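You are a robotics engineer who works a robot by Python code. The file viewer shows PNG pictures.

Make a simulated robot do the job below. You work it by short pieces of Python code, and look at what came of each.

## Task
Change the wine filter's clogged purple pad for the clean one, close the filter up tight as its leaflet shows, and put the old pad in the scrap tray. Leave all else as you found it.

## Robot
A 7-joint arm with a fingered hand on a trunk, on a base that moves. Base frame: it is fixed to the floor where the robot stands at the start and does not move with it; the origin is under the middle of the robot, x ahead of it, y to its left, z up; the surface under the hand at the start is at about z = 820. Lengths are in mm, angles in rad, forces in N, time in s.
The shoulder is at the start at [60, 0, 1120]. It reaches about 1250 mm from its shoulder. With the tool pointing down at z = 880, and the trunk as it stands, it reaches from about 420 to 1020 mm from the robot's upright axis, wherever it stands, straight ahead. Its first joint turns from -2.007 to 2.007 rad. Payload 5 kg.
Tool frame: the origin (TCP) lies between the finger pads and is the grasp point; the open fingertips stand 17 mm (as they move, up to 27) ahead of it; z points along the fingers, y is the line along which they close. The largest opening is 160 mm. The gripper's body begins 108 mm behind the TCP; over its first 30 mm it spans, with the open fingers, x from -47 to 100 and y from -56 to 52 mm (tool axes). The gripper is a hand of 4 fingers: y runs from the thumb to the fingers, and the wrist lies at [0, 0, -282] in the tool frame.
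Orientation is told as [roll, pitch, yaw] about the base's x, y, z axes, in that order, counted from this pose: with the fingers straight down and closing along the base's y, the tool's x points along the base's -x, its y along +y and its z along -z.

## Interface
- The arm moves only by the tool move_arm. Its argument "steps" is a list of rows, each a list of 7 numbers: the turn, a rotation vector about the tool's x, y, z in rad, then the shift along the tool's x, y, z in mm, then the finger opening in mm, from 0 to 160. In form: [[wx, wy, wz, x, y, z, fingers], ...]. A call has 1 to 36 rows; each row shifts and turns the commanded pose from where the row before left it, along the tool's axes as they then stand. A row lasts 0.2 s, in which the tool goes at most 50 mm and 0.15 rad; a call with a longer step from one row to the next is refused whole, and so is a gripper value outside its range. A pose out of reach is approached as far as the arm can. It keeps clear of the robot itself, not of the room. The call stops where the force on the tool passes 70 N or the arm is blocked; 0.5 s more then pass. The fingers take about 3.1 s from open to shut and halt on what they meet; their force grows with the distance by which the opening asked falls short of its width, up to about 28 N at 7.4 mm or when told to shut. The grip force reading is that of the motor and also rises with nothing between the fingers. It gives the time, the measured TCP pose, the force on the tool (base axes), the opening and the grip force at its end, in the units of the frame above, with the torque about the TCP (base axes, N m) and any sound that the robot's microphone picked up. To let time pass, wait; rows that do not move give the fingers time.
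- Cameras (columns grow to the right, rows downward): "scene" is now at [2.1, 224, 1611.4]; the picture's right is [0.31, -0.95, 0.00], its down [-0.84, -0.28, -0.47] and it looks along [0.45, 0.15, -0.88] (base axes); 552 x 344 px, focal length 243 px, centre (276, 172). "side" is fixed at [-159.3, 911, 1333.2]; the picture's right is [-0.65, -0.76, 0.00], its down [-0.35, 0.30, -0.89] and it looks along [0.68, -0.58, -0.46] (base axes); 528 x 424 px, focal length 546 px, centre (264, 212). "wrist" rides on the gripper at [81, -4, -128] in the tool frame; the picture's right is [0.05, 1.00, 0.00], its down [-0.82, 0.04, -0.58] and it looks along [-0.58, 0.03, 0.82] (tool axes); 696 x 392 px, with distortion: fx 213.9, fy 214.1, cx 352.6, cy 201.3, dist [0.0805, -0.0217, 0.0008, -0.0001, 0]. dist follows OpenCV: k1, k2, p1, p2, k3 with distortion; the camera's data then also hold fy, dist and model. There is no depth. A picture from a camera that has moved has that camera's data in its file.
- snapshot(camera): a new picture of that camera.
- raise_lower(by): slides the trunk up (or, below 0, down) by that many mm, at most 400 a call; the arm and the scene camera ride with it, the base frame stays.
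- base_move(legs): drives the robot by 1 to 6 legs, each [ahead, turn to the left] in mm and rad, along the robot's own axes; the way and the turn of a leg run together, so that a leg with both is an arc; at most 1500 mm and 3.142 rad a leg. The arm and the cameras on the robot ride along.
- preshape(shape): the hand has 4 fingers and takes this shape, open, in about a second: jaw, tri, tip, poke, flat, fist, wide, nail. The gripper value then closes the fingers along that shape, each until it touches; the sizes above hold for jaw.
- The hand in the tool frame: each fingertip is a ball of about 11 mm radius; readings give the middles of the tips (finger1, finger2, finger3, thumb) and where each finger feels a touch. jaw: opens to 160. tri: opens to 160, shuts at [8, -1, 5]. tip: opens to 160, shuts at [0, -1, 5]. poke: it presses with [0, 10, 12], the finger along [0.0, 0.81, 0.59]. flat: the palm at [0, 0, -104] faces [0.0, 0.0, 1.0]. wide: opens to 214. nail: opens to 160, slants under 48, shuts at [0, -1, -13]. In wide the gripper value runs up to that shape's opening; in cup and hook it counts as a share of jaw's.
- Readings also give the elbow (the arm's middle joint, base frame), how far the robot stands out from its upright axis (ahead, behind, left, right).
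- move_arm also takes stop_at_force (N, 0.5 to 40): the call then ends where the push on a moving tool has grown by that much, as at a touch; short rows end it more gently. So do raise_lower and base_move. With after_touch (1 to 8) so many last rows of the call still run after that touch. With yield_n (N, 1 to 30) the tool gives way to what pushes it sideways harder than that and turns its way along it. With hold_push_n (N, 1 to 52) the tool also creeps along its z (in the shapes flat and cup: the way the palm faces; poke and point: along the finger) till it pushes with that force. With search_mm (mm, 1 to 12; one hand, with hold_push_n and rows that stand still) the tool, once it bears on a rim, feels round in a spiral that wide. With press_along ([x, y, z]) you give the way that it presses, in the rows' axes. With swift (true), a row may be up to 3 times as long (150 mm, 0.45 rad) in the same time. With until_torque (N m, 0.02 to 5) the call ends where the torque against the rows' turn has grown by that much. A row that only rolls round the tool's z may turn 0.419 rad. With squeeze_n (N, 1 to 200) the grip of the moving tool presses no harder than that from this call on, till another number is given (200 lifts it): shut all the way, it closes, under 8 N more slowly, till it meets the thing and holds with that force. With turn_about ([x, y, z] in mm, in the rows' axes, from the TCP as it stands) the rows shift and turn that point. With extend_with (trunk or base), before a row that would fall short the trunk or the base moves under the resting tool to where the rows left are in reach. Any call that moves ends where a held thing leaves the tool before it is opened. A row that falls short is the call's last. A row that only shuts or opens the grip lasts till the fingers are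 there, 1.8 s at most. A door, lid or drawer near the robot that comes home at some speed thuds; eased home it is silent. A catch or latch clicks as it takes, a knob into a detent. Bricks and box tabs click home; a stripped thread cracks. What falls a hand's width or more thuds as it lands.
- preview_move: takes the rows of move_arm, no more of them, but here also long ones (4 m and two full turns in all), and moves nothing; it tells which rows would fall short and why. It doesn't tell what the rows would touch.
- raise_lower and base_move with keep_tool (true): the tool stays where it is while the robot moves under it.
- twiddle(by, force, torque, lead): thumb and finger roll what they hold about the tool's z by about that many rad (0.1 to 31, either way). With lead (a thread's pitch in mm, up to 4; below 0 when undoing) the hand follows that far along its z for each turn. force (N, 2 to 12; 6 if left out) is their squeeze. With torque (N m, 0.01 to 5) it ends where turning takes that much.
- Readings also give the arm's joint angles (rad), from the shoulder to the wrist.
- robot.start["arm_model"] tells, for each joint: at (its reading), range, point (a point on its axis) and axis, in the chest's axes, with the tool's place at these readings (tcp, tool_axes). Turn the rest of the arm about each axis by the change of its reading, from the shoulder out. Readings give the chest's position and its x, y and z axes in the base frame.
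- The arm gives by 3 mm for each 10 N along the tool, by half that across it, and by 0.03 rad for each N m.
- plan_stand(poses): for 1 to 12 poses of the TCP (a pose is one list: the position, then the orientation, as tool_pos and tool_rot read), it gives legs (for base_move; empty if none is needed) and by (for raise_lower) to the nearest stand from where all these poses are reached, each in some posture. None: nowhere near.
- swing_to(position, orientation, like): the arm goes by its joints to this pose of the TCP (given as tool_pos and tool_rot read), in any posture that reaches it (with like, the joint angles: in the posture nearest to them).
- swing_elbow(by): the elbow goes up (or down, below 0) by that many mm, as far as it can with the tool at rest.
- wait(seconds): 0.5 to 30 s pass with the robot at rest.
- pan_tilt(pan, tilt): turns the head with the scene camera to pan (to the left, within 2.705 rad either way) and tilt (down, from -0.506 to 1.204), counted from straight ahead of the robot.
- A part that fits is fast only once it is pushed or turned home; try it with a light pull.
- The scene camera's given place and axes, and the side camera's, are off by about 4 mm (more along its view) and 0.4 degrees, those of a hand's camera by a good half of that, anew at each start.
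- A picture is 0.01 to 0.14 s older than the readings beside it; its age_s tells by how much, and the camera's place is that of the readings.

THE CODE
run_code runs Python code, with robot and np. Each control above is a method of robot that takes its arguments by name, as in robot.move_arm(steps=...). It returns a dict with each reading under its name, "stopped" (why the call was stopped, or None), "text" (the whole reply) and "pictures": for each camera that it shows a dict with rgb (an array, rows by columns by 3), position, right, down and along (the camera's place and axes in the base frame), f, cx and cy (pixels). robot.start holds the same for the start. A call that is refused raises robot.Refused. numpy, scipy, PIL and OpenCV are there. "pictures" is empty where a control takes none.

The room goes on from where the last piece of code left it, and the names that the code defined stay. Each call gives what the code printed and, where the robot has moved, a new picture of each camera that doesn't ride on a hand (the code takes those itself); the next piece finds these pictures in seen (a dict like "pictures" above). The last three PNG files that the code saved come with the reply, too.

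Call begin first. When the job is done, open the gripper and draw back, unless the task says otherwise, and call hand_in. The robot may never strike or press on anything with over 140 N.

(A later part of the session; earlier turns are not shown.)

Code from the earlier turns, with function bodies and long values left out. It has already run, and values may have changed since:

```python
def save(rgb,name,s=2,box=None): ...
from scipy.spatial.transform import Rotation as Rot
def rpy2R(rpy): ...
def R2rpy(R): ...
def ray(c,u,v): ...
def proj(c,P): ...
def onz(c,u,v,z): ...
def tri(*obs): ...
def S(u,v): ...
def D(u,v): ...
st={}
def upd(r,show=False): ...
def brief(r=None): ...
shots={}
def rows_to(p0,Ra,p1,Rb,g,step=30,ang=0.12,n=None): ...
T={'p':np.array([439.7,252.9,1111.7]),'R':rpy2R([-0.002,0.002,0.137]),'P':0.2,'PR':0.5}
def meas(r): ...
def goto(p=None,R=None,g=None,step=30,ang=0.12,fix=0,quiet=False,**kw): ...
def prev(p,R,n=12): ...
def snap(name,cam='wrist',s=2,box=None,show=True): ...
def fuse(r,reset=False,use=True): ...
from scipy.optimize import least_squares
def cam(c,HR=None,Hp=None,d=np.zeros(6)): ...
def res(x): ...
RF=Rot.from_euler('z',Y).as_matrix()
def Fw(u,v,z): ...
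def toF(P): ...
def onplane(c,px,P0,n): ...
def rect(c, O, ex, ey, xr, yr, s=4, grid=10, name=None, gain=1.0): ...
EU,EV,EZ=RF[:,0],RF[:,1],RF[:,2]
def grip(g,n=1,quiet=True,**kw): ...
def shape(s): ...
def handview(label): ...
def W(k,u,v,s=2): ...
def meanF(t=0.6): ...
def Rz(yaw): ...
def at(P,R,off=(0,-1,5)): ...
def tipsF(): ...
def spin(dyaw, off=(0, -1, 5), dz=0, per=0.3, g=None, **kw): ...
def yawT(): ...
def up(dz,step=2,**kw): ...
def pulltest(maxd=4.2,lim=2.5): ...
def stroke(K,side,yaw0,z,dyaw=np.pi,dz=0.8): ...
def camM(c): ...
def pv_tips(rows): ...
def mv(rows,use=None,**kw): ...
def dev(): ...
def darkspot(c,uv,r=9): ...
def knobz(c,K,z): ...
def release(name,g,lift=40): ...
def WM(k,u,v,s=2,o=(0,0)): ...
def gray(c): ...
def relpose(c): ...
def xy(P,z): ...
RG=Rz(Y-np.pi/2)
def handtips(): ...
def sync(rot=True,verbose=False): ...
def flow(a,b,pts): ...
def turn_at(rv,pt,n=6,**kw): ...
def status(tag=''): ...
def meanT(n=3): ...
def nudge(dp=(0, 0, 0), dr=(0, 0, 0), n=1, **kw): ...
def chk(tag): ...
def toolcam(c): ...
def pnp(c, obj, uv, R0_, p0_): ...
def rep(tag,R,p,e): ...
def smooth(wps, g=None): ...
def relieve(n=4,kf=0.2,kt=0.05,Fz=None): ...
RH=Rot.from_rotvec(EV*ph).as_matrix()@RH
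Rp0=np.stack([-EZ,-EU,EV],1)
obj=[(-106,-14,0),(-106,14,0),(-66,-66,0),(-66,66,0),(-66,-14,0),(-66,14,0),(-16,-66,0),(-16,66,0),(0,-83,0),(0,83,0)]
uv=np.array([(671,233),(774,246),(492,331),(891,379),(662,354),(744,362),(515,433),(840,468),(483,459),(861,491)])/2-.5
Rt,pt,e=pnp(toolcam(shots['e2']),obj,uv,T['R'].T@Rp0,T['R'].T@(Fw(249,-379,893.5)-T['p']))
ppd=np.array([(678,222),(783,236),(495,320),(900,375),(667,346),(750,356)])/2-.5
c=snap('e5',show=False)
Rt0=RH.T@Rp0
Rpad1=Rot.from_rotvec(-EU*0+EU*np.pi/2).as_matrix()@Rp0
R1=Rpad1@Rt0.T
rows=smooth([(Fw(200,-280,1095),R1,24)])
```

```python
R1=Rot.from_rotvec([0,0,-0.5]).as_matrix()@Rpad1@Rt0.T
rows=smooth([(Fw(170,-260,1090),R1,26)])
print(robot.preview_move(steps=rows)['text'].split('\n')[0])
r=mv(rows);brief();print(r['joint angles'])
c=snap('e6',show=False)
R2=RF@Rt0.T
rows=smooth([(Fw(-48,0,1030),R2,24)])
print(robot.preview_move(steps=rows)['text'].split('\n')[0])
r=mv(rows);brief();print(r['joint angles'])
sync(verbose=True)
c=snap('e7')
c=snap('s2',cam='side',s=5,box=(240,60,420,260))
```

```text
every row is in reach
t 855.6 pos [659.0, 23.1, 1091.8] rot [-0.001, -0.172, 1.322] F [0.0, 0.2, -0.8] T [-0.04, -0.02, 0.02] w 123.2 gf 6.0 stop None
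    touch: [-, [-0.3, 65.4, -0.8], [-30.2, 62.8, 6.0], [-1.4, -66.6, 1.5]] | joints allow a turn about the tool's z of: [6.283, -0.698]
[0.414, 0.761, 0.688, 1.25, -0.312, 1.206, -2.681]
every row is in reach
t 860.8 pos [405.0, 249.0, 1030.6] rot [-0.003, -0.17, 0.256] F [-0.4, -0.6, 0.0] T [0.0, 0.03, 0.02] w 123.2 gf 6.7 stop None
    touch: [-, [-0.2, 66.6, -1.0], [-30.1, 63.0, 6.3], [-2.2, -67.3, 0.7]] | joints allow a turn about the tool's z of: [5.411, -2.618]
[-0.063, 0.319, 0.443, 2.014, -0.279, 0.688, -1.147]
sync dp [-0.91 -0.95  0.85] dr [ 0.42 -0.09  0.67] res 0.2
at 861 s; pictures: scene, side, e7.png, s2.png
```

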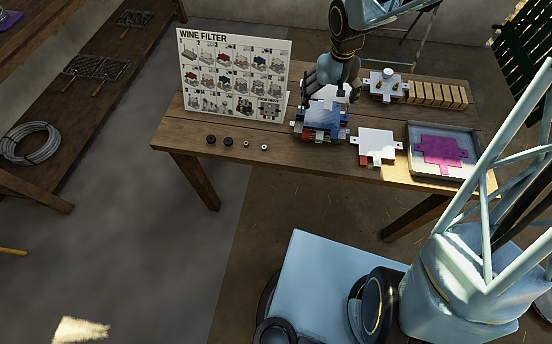

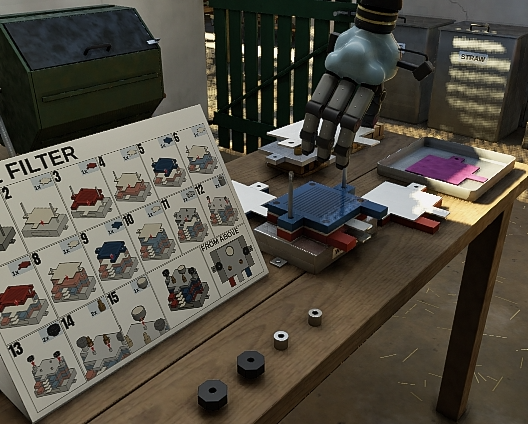

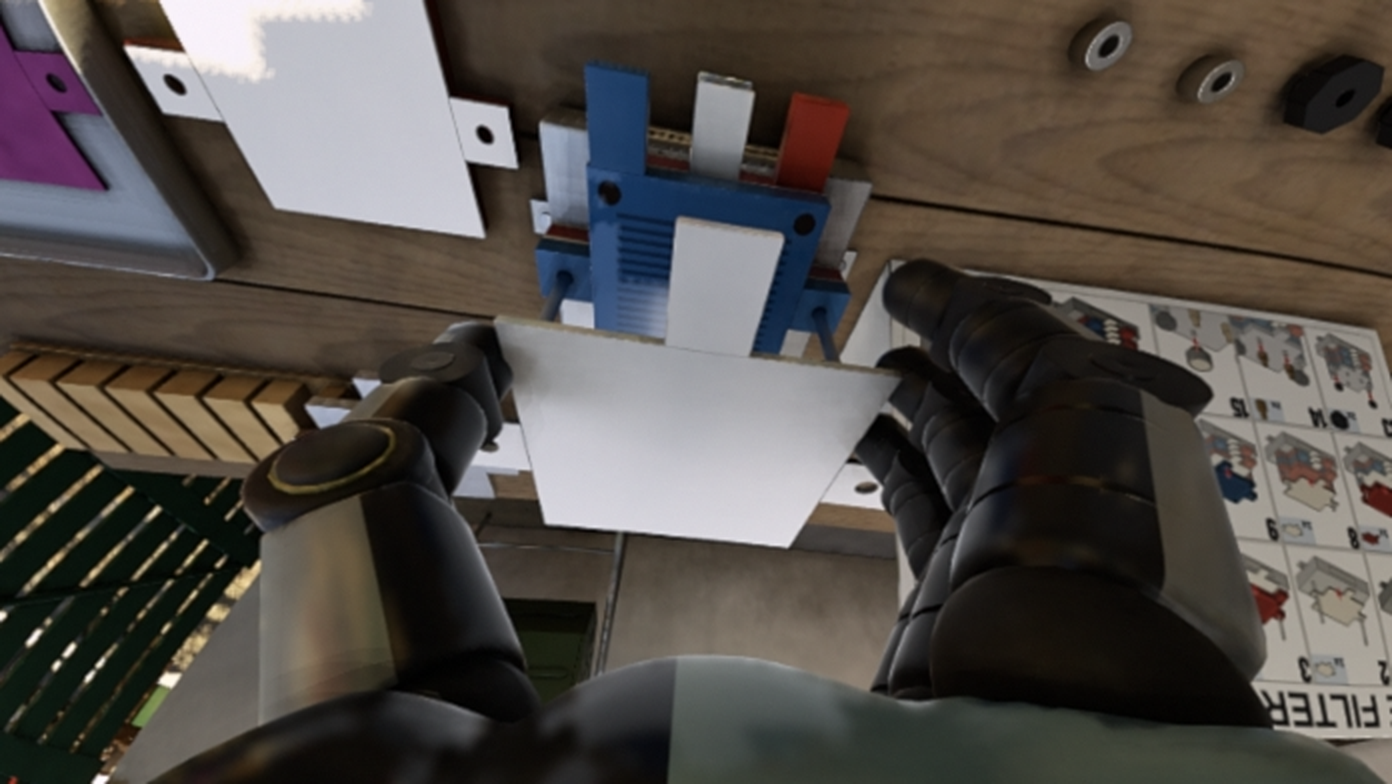

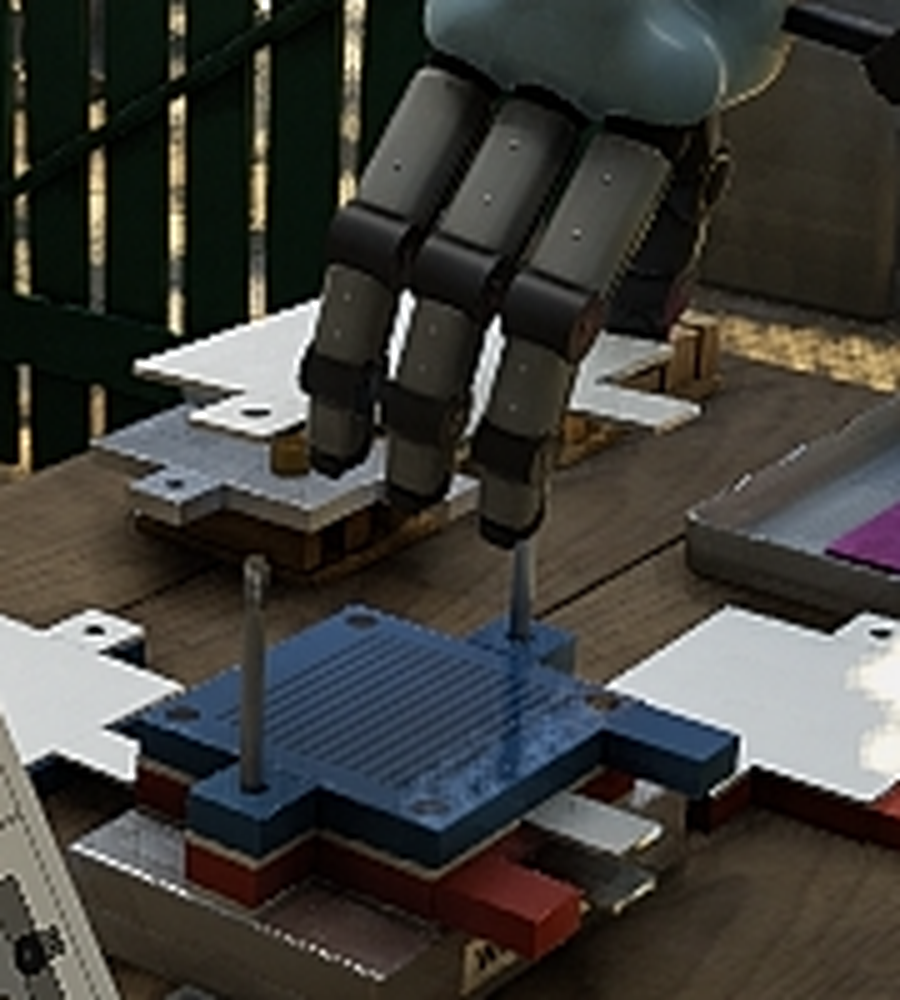

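```python
goto(Fw(-48,0,1000),R2,step=8)
c=snap('e8',s=5,box=(230,20,470,290))
c=snap('s2',cam='side',s=8,box=(255,120,385,230))
```

```text
t 861.9 pos [406.4, 250.0, 998.8] rot [-0.003, -0.17, 0.256] F [-0.7, 0.0, -0.9] T [0.01, 0.06, 0.0] w 123.2 gf 5.8 stop None
    touch: [-, [0.0, 65.3, -1.5], [-29.8, 62.8, 5.8], [-1.0, -67.5, 0.8]] | joints allow a turn about the tool's z of: [5.411, -2.618]
    est [ 406.08  249.9  1000.  ] [0.0, -0.175, 0.248]
at 862 s; pictures: scene, side, e8.png, s2.png
```

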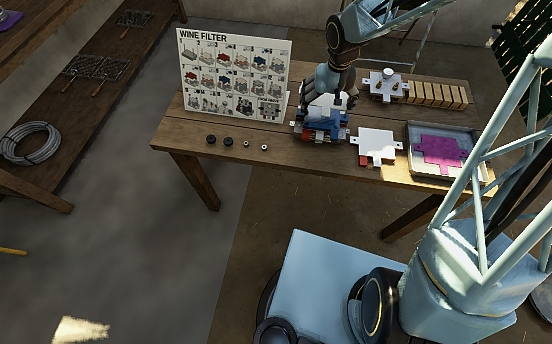

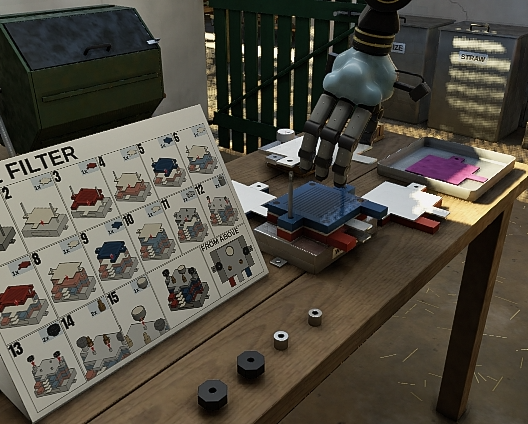

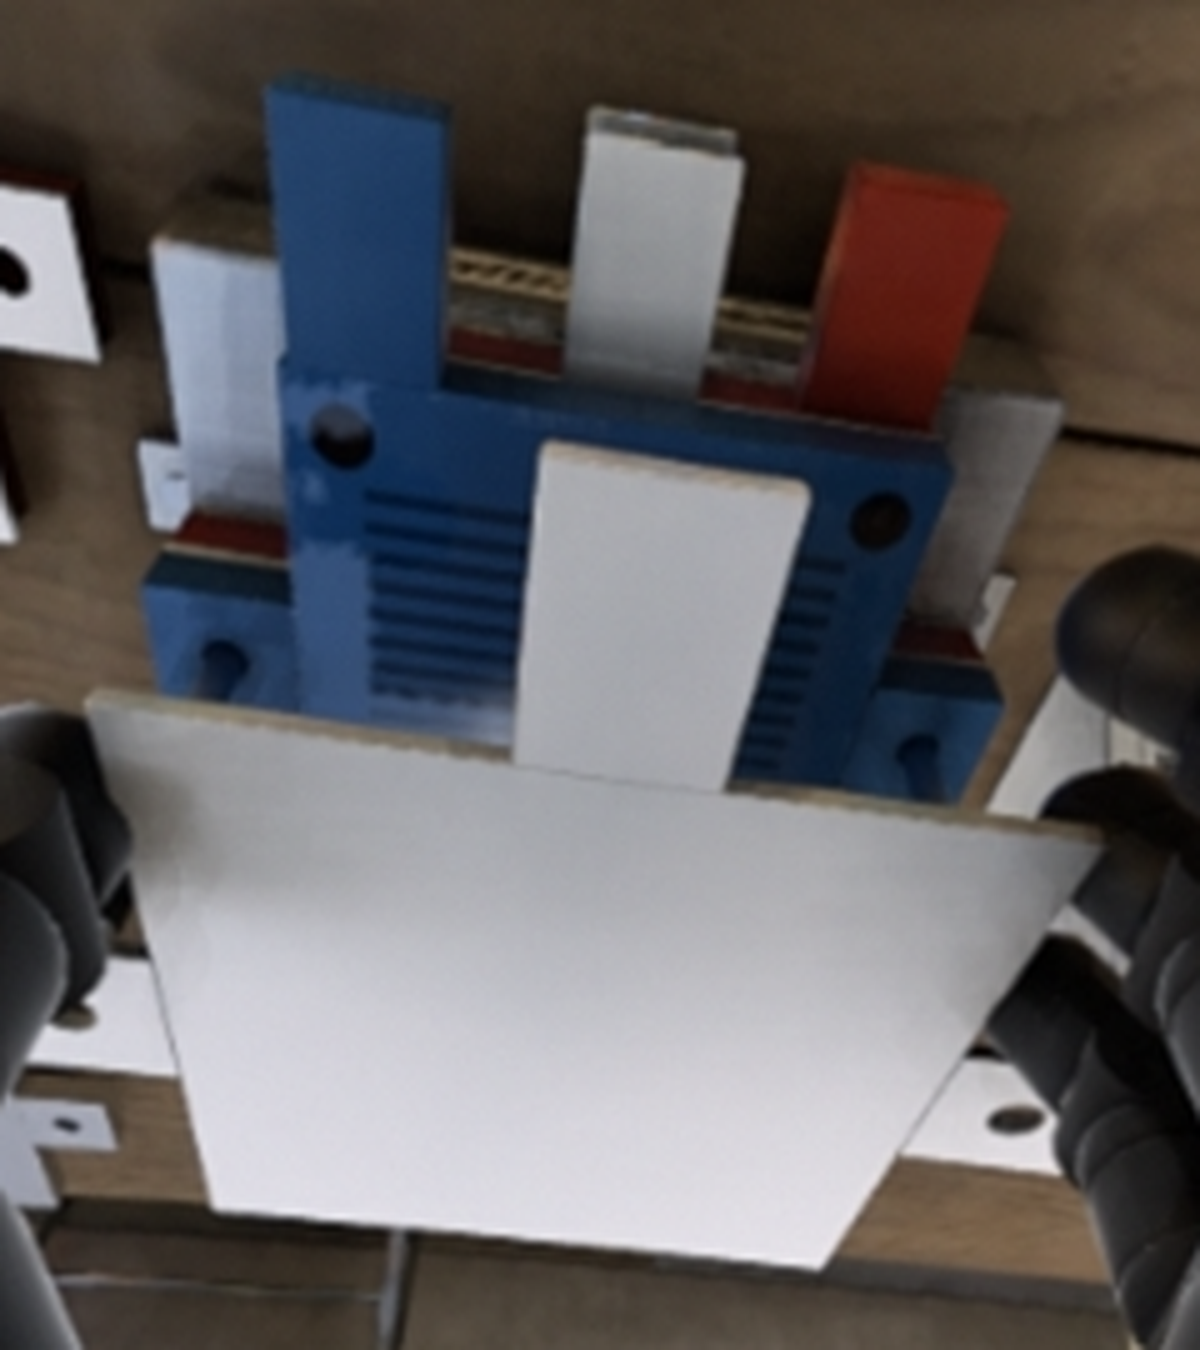

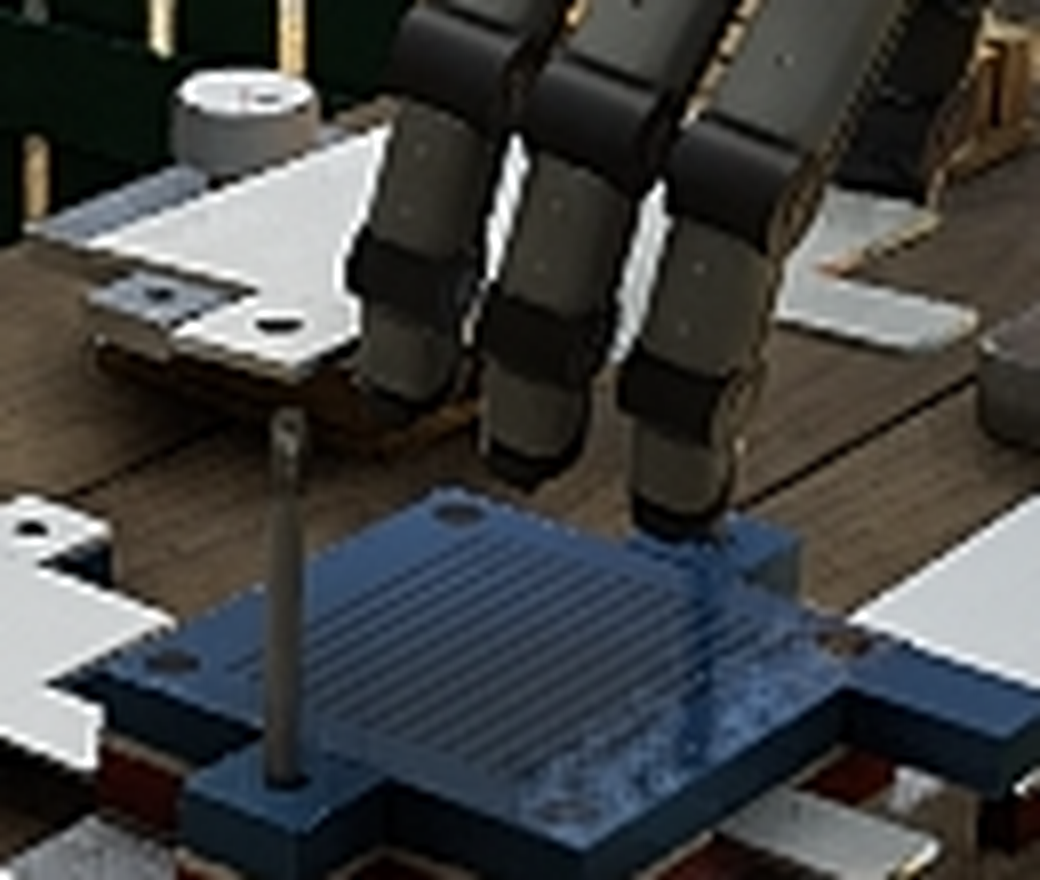

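```python
def Z(pts,s,o): return np.array(pts,float)/s-.5+np.array(o)
def campose(c,objF,uv,sp=1.0,sr=0.003,spx=0.35):
    # refine the tool pose from filter features; prior = aim
    Pw=np.array([Fw(*q) for q in objF])
    f=lambda d:np.r_[(proj(cam(c,d=d),Pw)-uv).ravel()/spx,d[:3]/sp,d[3:]/sr]
    s=least_squares(f,np.zeros(6),x_scale=[1,1,1,.003,.003,.003]);d=s.x
    return d,c['Tp']+d[:3],c['TR']@Rot.from_rotvec(d[3:]).as_matrix(),(s.fun[:-6]*spx).reshape(-1,2)
obj=[(-106,-14,0),(-106,14,0),(-66,-66,0),(-66,66,0),(-66,-14,0),(-66,14,0),(66,-66,0),(66,66,0),(16,-66,0),(16,66,0),(0,83,0),(0,-83,0),(-16,-66,0),(-16,66,0)]
uv=Z([(540,458),(810,500),(84,709),(1106,848),(513,763),(723,792),(212,1211),(820,1271),(178,1075),(900,1155),(1015,1119),(68,1016),(150,960),(966,1058)],5,(230,20))
Rt,pt,e=pnp(toolcam(c:=shots['e8']),obj,uv,Rt0,np.array([-48,5,5.]));print('err',e)
objF=[(-70,-100,857),(-70,100,857),(0,-83,897),(0,83,897),(-106,-64,897),(-106,-36,897),(-16,-99,897),(-16,99,897),(-106,-14,881),(-106,14,881),(-106,64,877)]
uvF=Z([(153,240),(1062,404),(226,659),(919,752),(266,93),(446,123),(143,585),(1003,703),(587,131),(745,160),(1007,208)],5,(230,20))
d,ptool,Rtool,rs=campose(c,objF,uvF);print(d[:3],d[3:]*1000,rs.T)
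def holes(ptool,Rtool,Rt,pt,z=-4): return [toF(ptool+Rtool@(pt+Rt@np.array([0,v,z]))) for v in(83,-83)]
print('aim only',holes(c['Tp'],c['TR'],Rt,pt));print('vision',holes(ptool,Rtool,Rt,pt))
print('tilt',Rot.from_matrix(RF.T@Rtool@Rt).as_rotvec()*1000)
```

```text
err 0.575762216842017
[ 0.69 -0.47 -1.24] [-0.19  4.35 -1.88] [[-0.83  1.45 -0.12 -0.43  0.9   0.44 -0.64  0.72 -0.39 -0.78 -0.44]
 [-0.15 -0.82 -0.49 -0.42 -0.3   1.12 -0.77  0.11  0.62  0.81 -0.44]]
aim only [array([  3.66,  83.18, 999.68]), array([  3.54, -82.79, 996.56])]
vision [array([  4.11,  82.71, 998.17]), array([  4.29, -83.26, 995.15])]
tilt [18.2  39.09  1.45]
at 862 s; pictures: none, as the robot has not moved
```

```python
def place_for(Rt,pt,centreF,d=np.zeros(6),Rcur=None):
    # aim that puts the part's origin at centreF, square with the filter; d = actual minus aim
    Ra=RF@Rt.T;pa=Fw(*centreF)-Ra@pt
    return pa-d[:3],Ra@Rot.from_rotvec(-d[3:]).as_matrix()
d0=np.r_[d[:3]*0.7,d[3:]*0.5]
pa,Ra=place_for(Rt,pt,(0.2,0,993.5),d0)
goto(pa,Ra,step=2,ang=0.01,stop_at_force=2)
c=snap('e9',s=5,box=(230,20,470,290))
c=snap('s2',cam='side',s=12,box=(265,145,335,225))
```

```text
t 863.5 pos [403.4, 250.1, 989.4] rot [-0.022, -0.207, 0.253] F [-0.4, 0.0, -0.1] T [0.0, 0.01, 0.04] w 123.2 gf 5.8 stop None
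    touch: [-, [-0.4, 66.5, -1.4], [-29.4, 62.7, 6.2], [-0.7, -67.2, 1.4]] | joints allow a turn about the tool's z of: [5.411, -2.618]
    est [402.23 249.53 990.46] [-0.023, -0.209, 0.252]
at 863 s; pictures: scene, side, e9.png, s2.png
```

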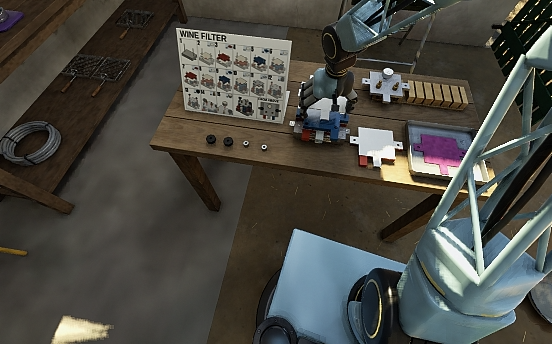

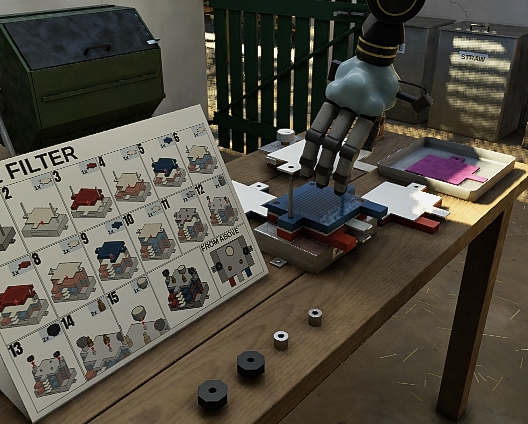

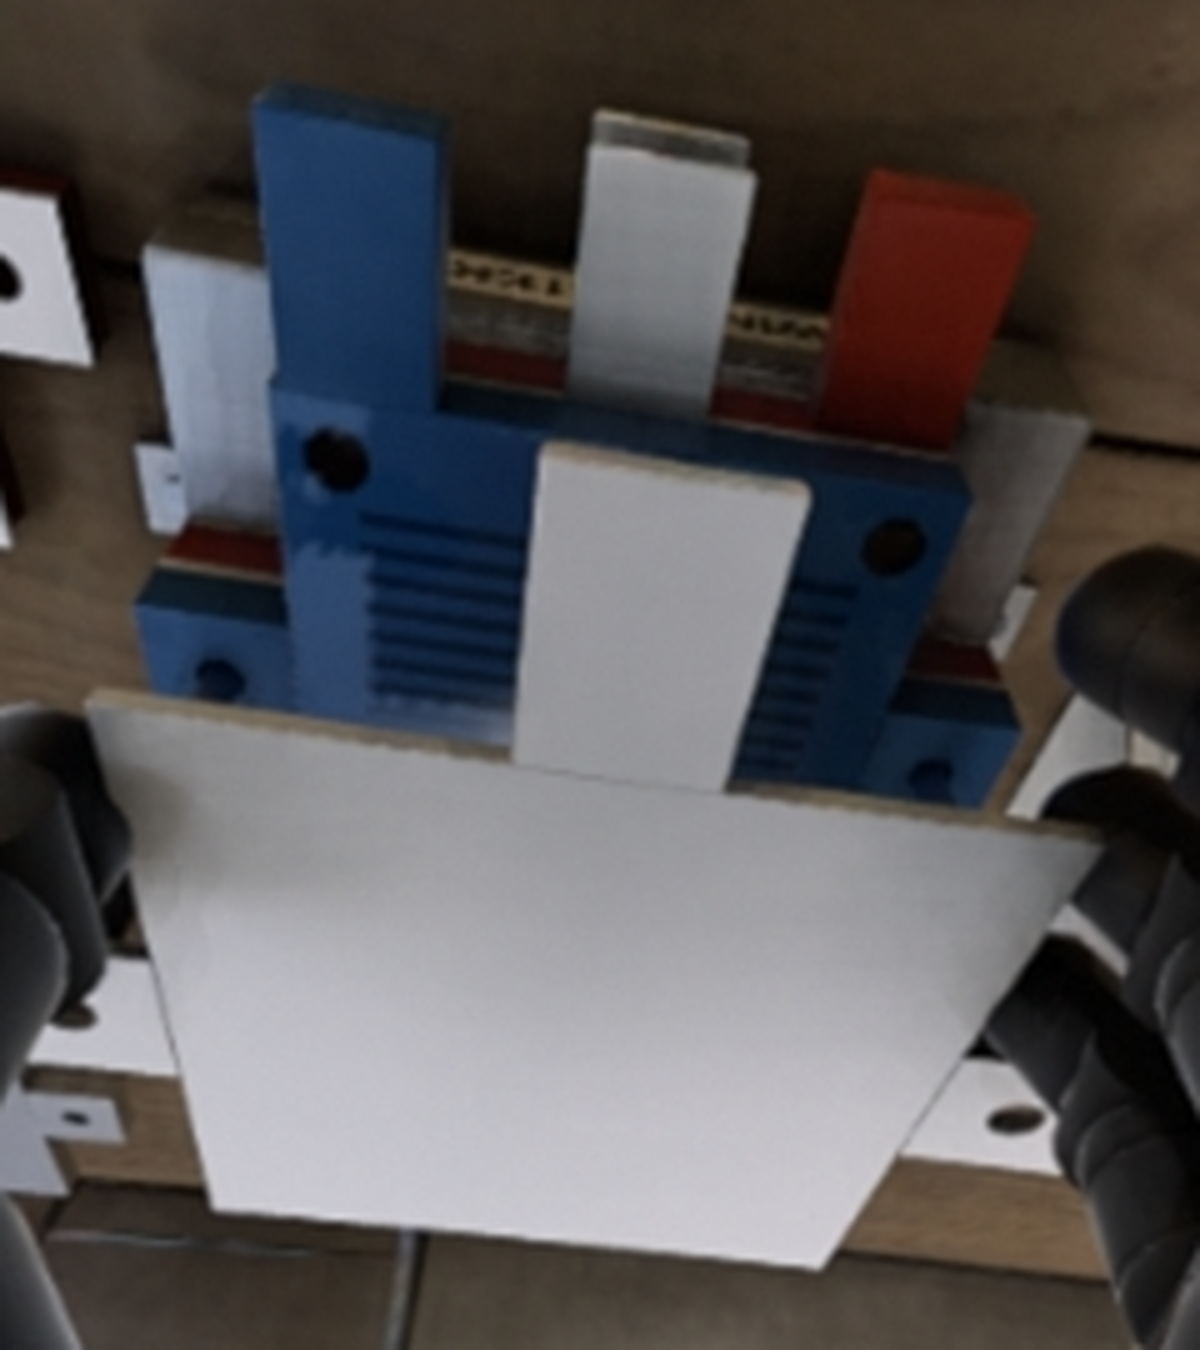

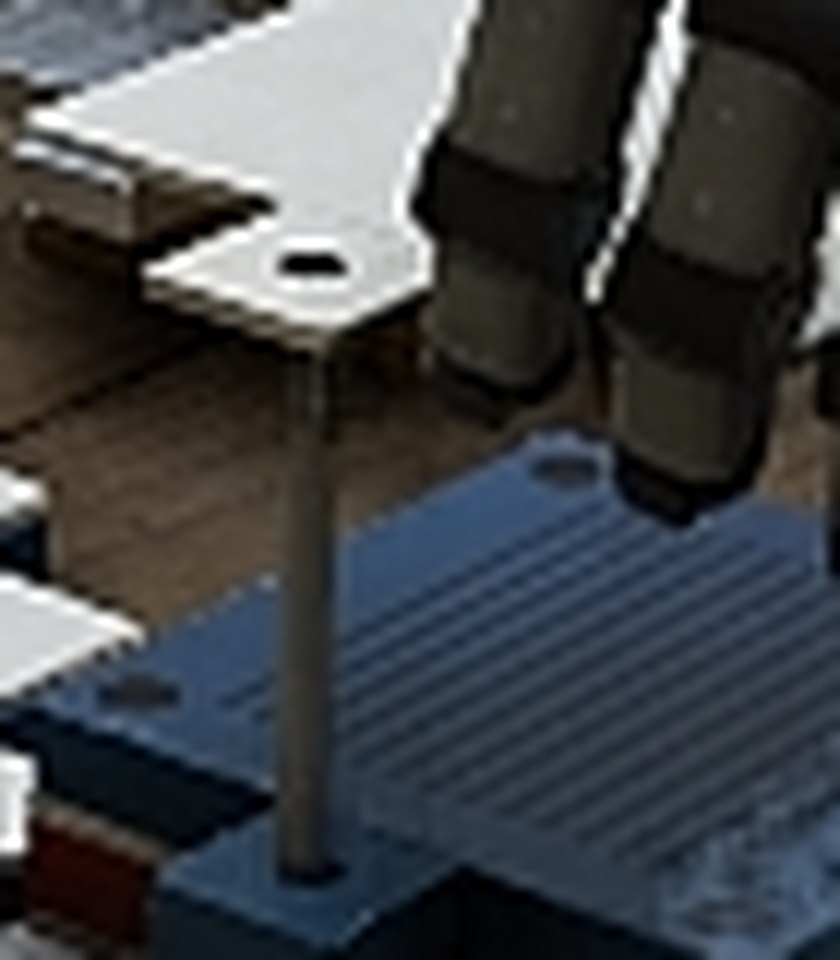

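```python
ref=shots['e9']
pq=Z([(810,500),(84,709),(212,1211),(820,1271),(178,1075),(900,1155)],5,(230,20))
for i in range(7):
    up(-2,stop_at_force=2);F=meanF(0.5);c=snap('e10',show=False);fl=flow(ref,c,pq)
    print(round(T['p'][2],1),F,st['r']['wrist_torque'],fl[:,1],fl[:,0])
    if F[2]>1.0 or np.abs(fl[2:,1]).max()>1.5: break
c=snap('e10',s=5,box=(230,120,470,290))
c=snap('s2',cam='side',s=12,box=(265,145,335,225))
```

```text
988.5 [ 0.05  0.27 -0.43] [0.02, -0.01, 0.0] [-0.13 -0.04  0.34  0.38  0.42  0.6 ] [ 0.36 -0.92 -0.32  0.21 -0.52  0.23]
986.5 [-0.03 -0.26 -0.44] [0.0, 0.02, 0.0] [ 0.2  -0.01  0.22  0.2   0.18  0.28] [ 0.13 -0.51 -0.25  0.16 -0.25  0.12]
984.5 [ 0.22 -0.19 -0.5 ] [0.0, 0.01, -0.02] [0.19 0.   0.21 0.14 0.14 0.21] [ 0.12 -0.51 -0.4   0.27 -0.19  0.14]
982.5 [-0.22  0.3  -0.16] [0.0, -0.03, 0.0] [-0.05 -0.    0.16  0.17  0.15  0.25] [ 0.13 -0.51 -0.62  0.38 -0.2   0.15]
980.5 [ 0.04 -0.33 -0.55] [-0.01, 0.01, 0.01] [-0.1  -0.01  0.15  0.21  0.2   0.32] [ 0.18 -0.58 -0.78  0.46 -0.27  0.19]
978.5 [ 0.36 -0.18 -0.02] [-0.01, -0.01, 0.03] [-0.07  0.06  0.11  0.18  0.14  0.31] [ 0.14 -0.56 -0.84  0.54 -0.22  0.14]
976.5 [ 0.03 -0.06  0.28] [0.0, 0.0, -0.02] [-0.24  0.1   0.28  0.35  0.28  0.54] [ 0.23 -0.84 -1.22  0.79 -0.37  0.19]
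at 871 s; pictures: scene, side, e10.png, s2.png
```

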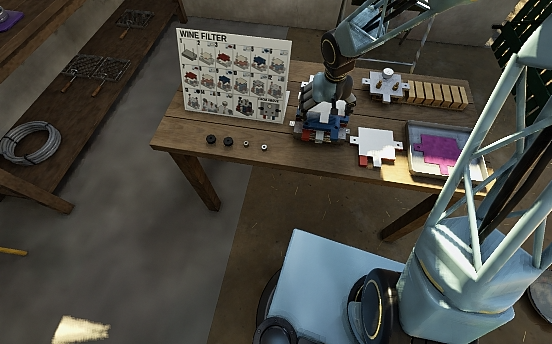

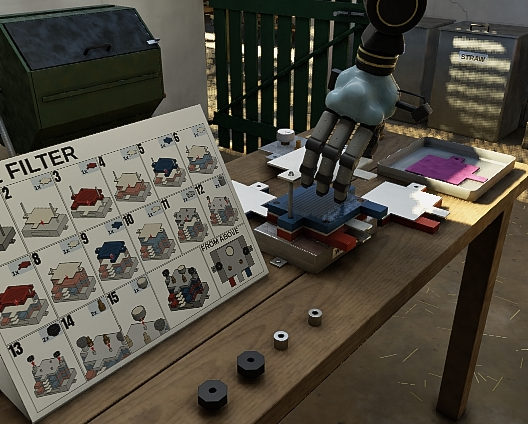

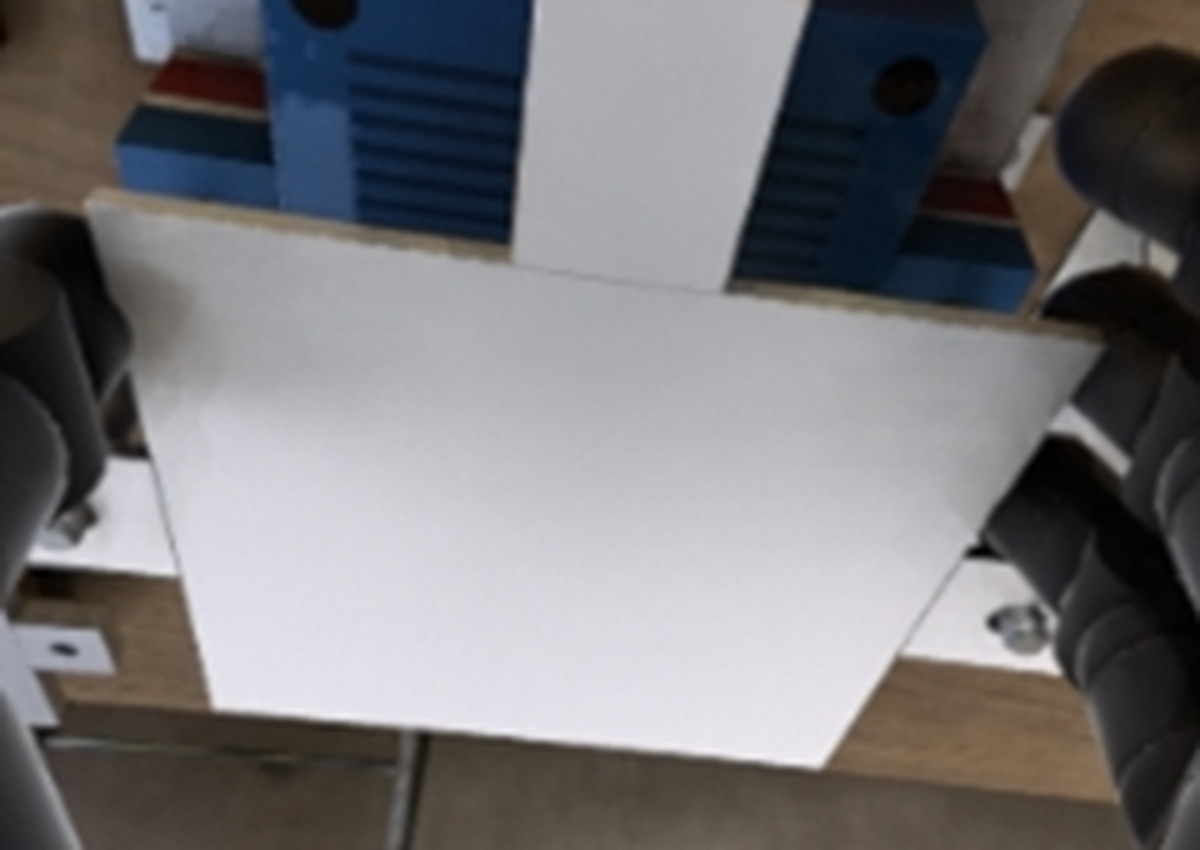

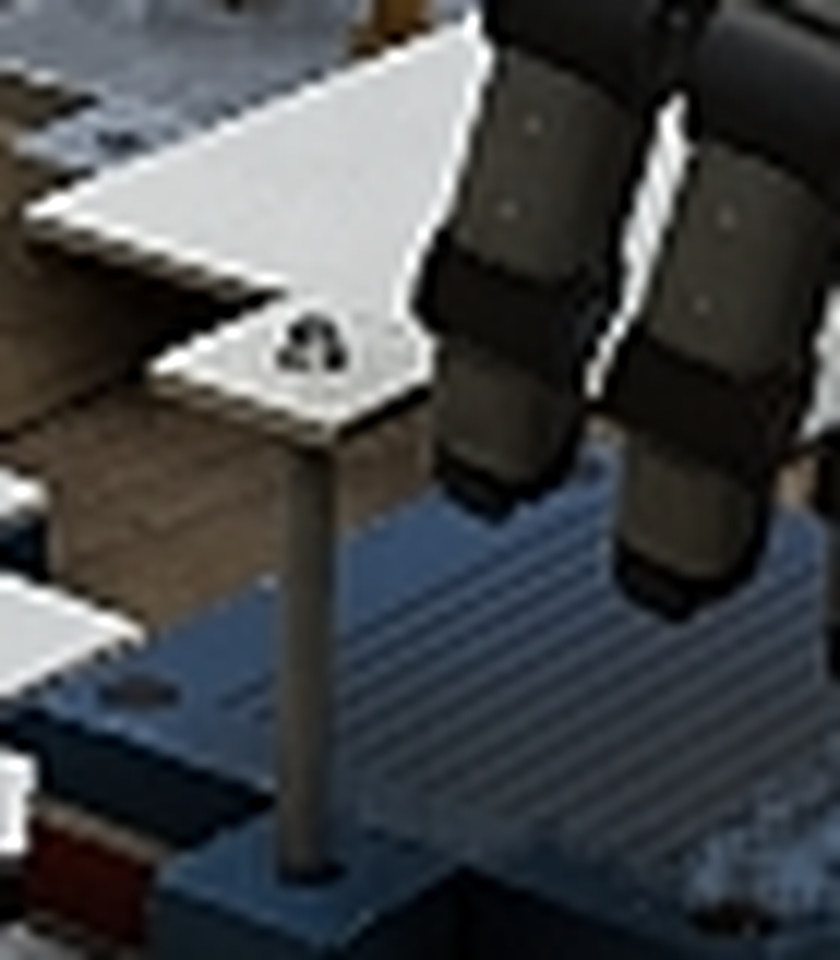

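```python
r=up(-60,step=4,stop_at_force=2.5);brief()
if not r['stopped']:
    r=up(-16,step=1.5,stop_at_force=2.5);brief()
status('low');print(T['p'])
c=snap('e11',show=False)
grip(150,3);print(meanF())
sync();goto(T['p']+[0,0,20],step=5,quiet=True,stop_at_force=3)
c=snap('e12')
c=snap('s2',cam='side',s=6,box=(250,130,400,280))
```

```text
t 874.5 pos [401.8, 249.7, 916.5] rot [-0.022, -0.207, 0.253] F [0.4, 0.3, -0.8] T [-0.04, 0.04, 0.0] w 123.2 gf 5.8 stop None
    touch: [-, [-0.3, 65.4, -0.6], [-29.9, 62.6, 6.0], [-1.0, -66.8, 0.7]] | joints allow a turn about the tool's z of: [5.411, -2.618]
t 876.6 pos [403.2, 250.0, 907.0] rot [-0.022, -0.207, 0.253] F [0.0, 2.5, -0.1] T [0.0, 0.01, -0.03] w 123.2 gf 5.9 stop stopped in row 8: the force on the tool changed by as much as was asked; the commanded pose now lies on the row's line, as far along as the tool got
    touch: [-, [0.9, 64.9, 3.9], [-29.7, 63.3, 6.2], [-1.1, -67.2, 2.2]] | joints allow a turn about the tool's z of: [5.411, -2.618] | stopped in row 8: the force on the tool changed by as much as was asked; the commanded pose now lies on the row's line, as far along as the tool got
low F [-0.45  2.1   0.43] T [0.06, 0.0, 0.02] w 123.2 gf 6.0 z 907.0 
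   tips [[30.1, 67.8, 7.4], [0.5, 73.1, 6.0], [-29.8, 71.8, 5.2], [0.6, -76.5, 4.6]] 
   touch [None, [1.4, 65.6, 3.9], [-30.2, 62.7, 6.1], [0.1, -66.8, 2.4]]
[403.24 249.69 907.8 ]
[ 0.05 -0.5  -0.02]
at 881 s; pictures: scene, side, e12.png, s2.png
```

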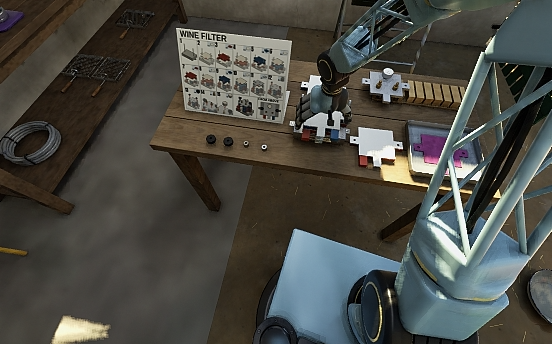

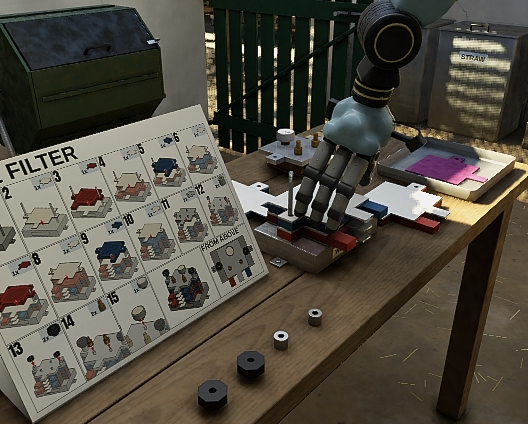

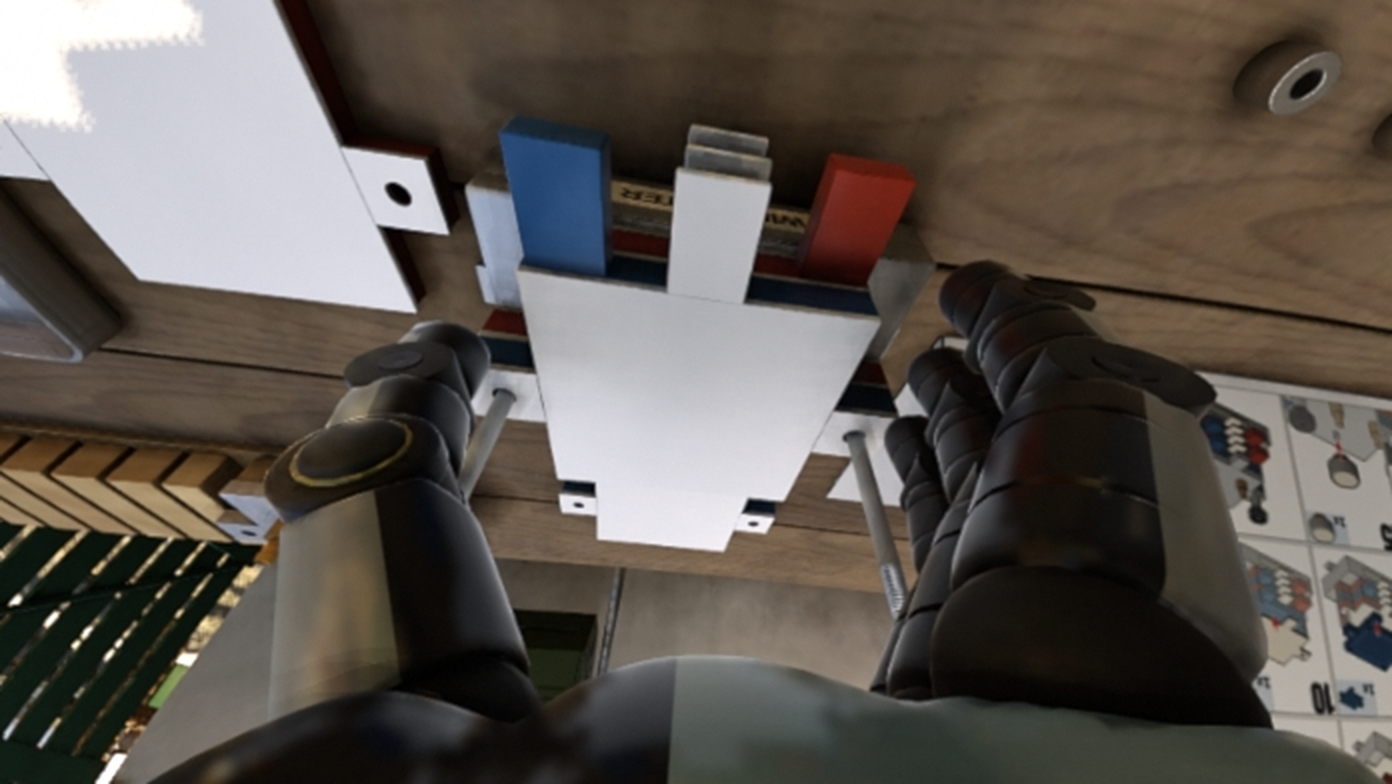

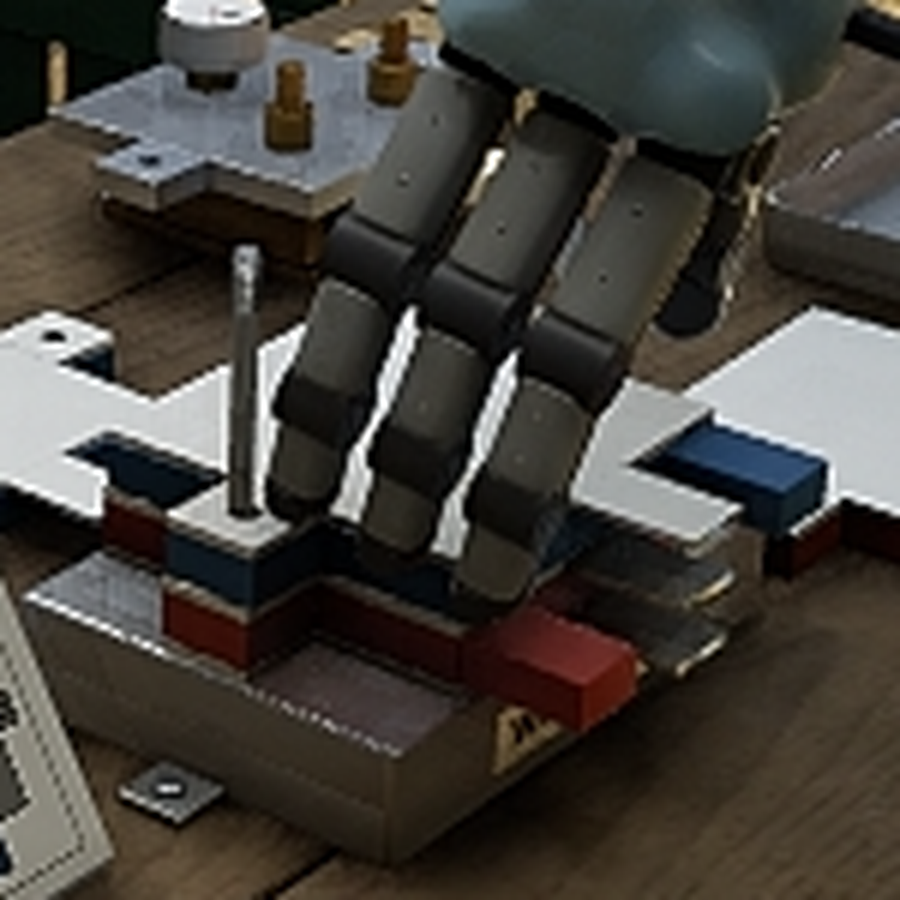

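```python
goto(T['p']+[0,0,120],step=15,quiet=True)
goto(Fw(-50,-200,1030),RG,quiet=True)
goto(Fw(-50,-205,900),RG,quiet=True);sync()
c=snap('f1',show=False)
im=rect(cam(c),Fw(-50,-222,840),-EV,EU,(-115,115),(-120,80),s=6,grid=10,name='a.png')
goto(Fw(-50,-355,900),RG,quiet=True)
c=snap('f2',show=False)
im=rect(cam(c),Fw(-50,-222,840),-EV,EU,(-115,115),(-120,80),s=6,grid=10,name='b.png')
```

```text
at 889 s; pictures: scene, side, a.png, b.png
```

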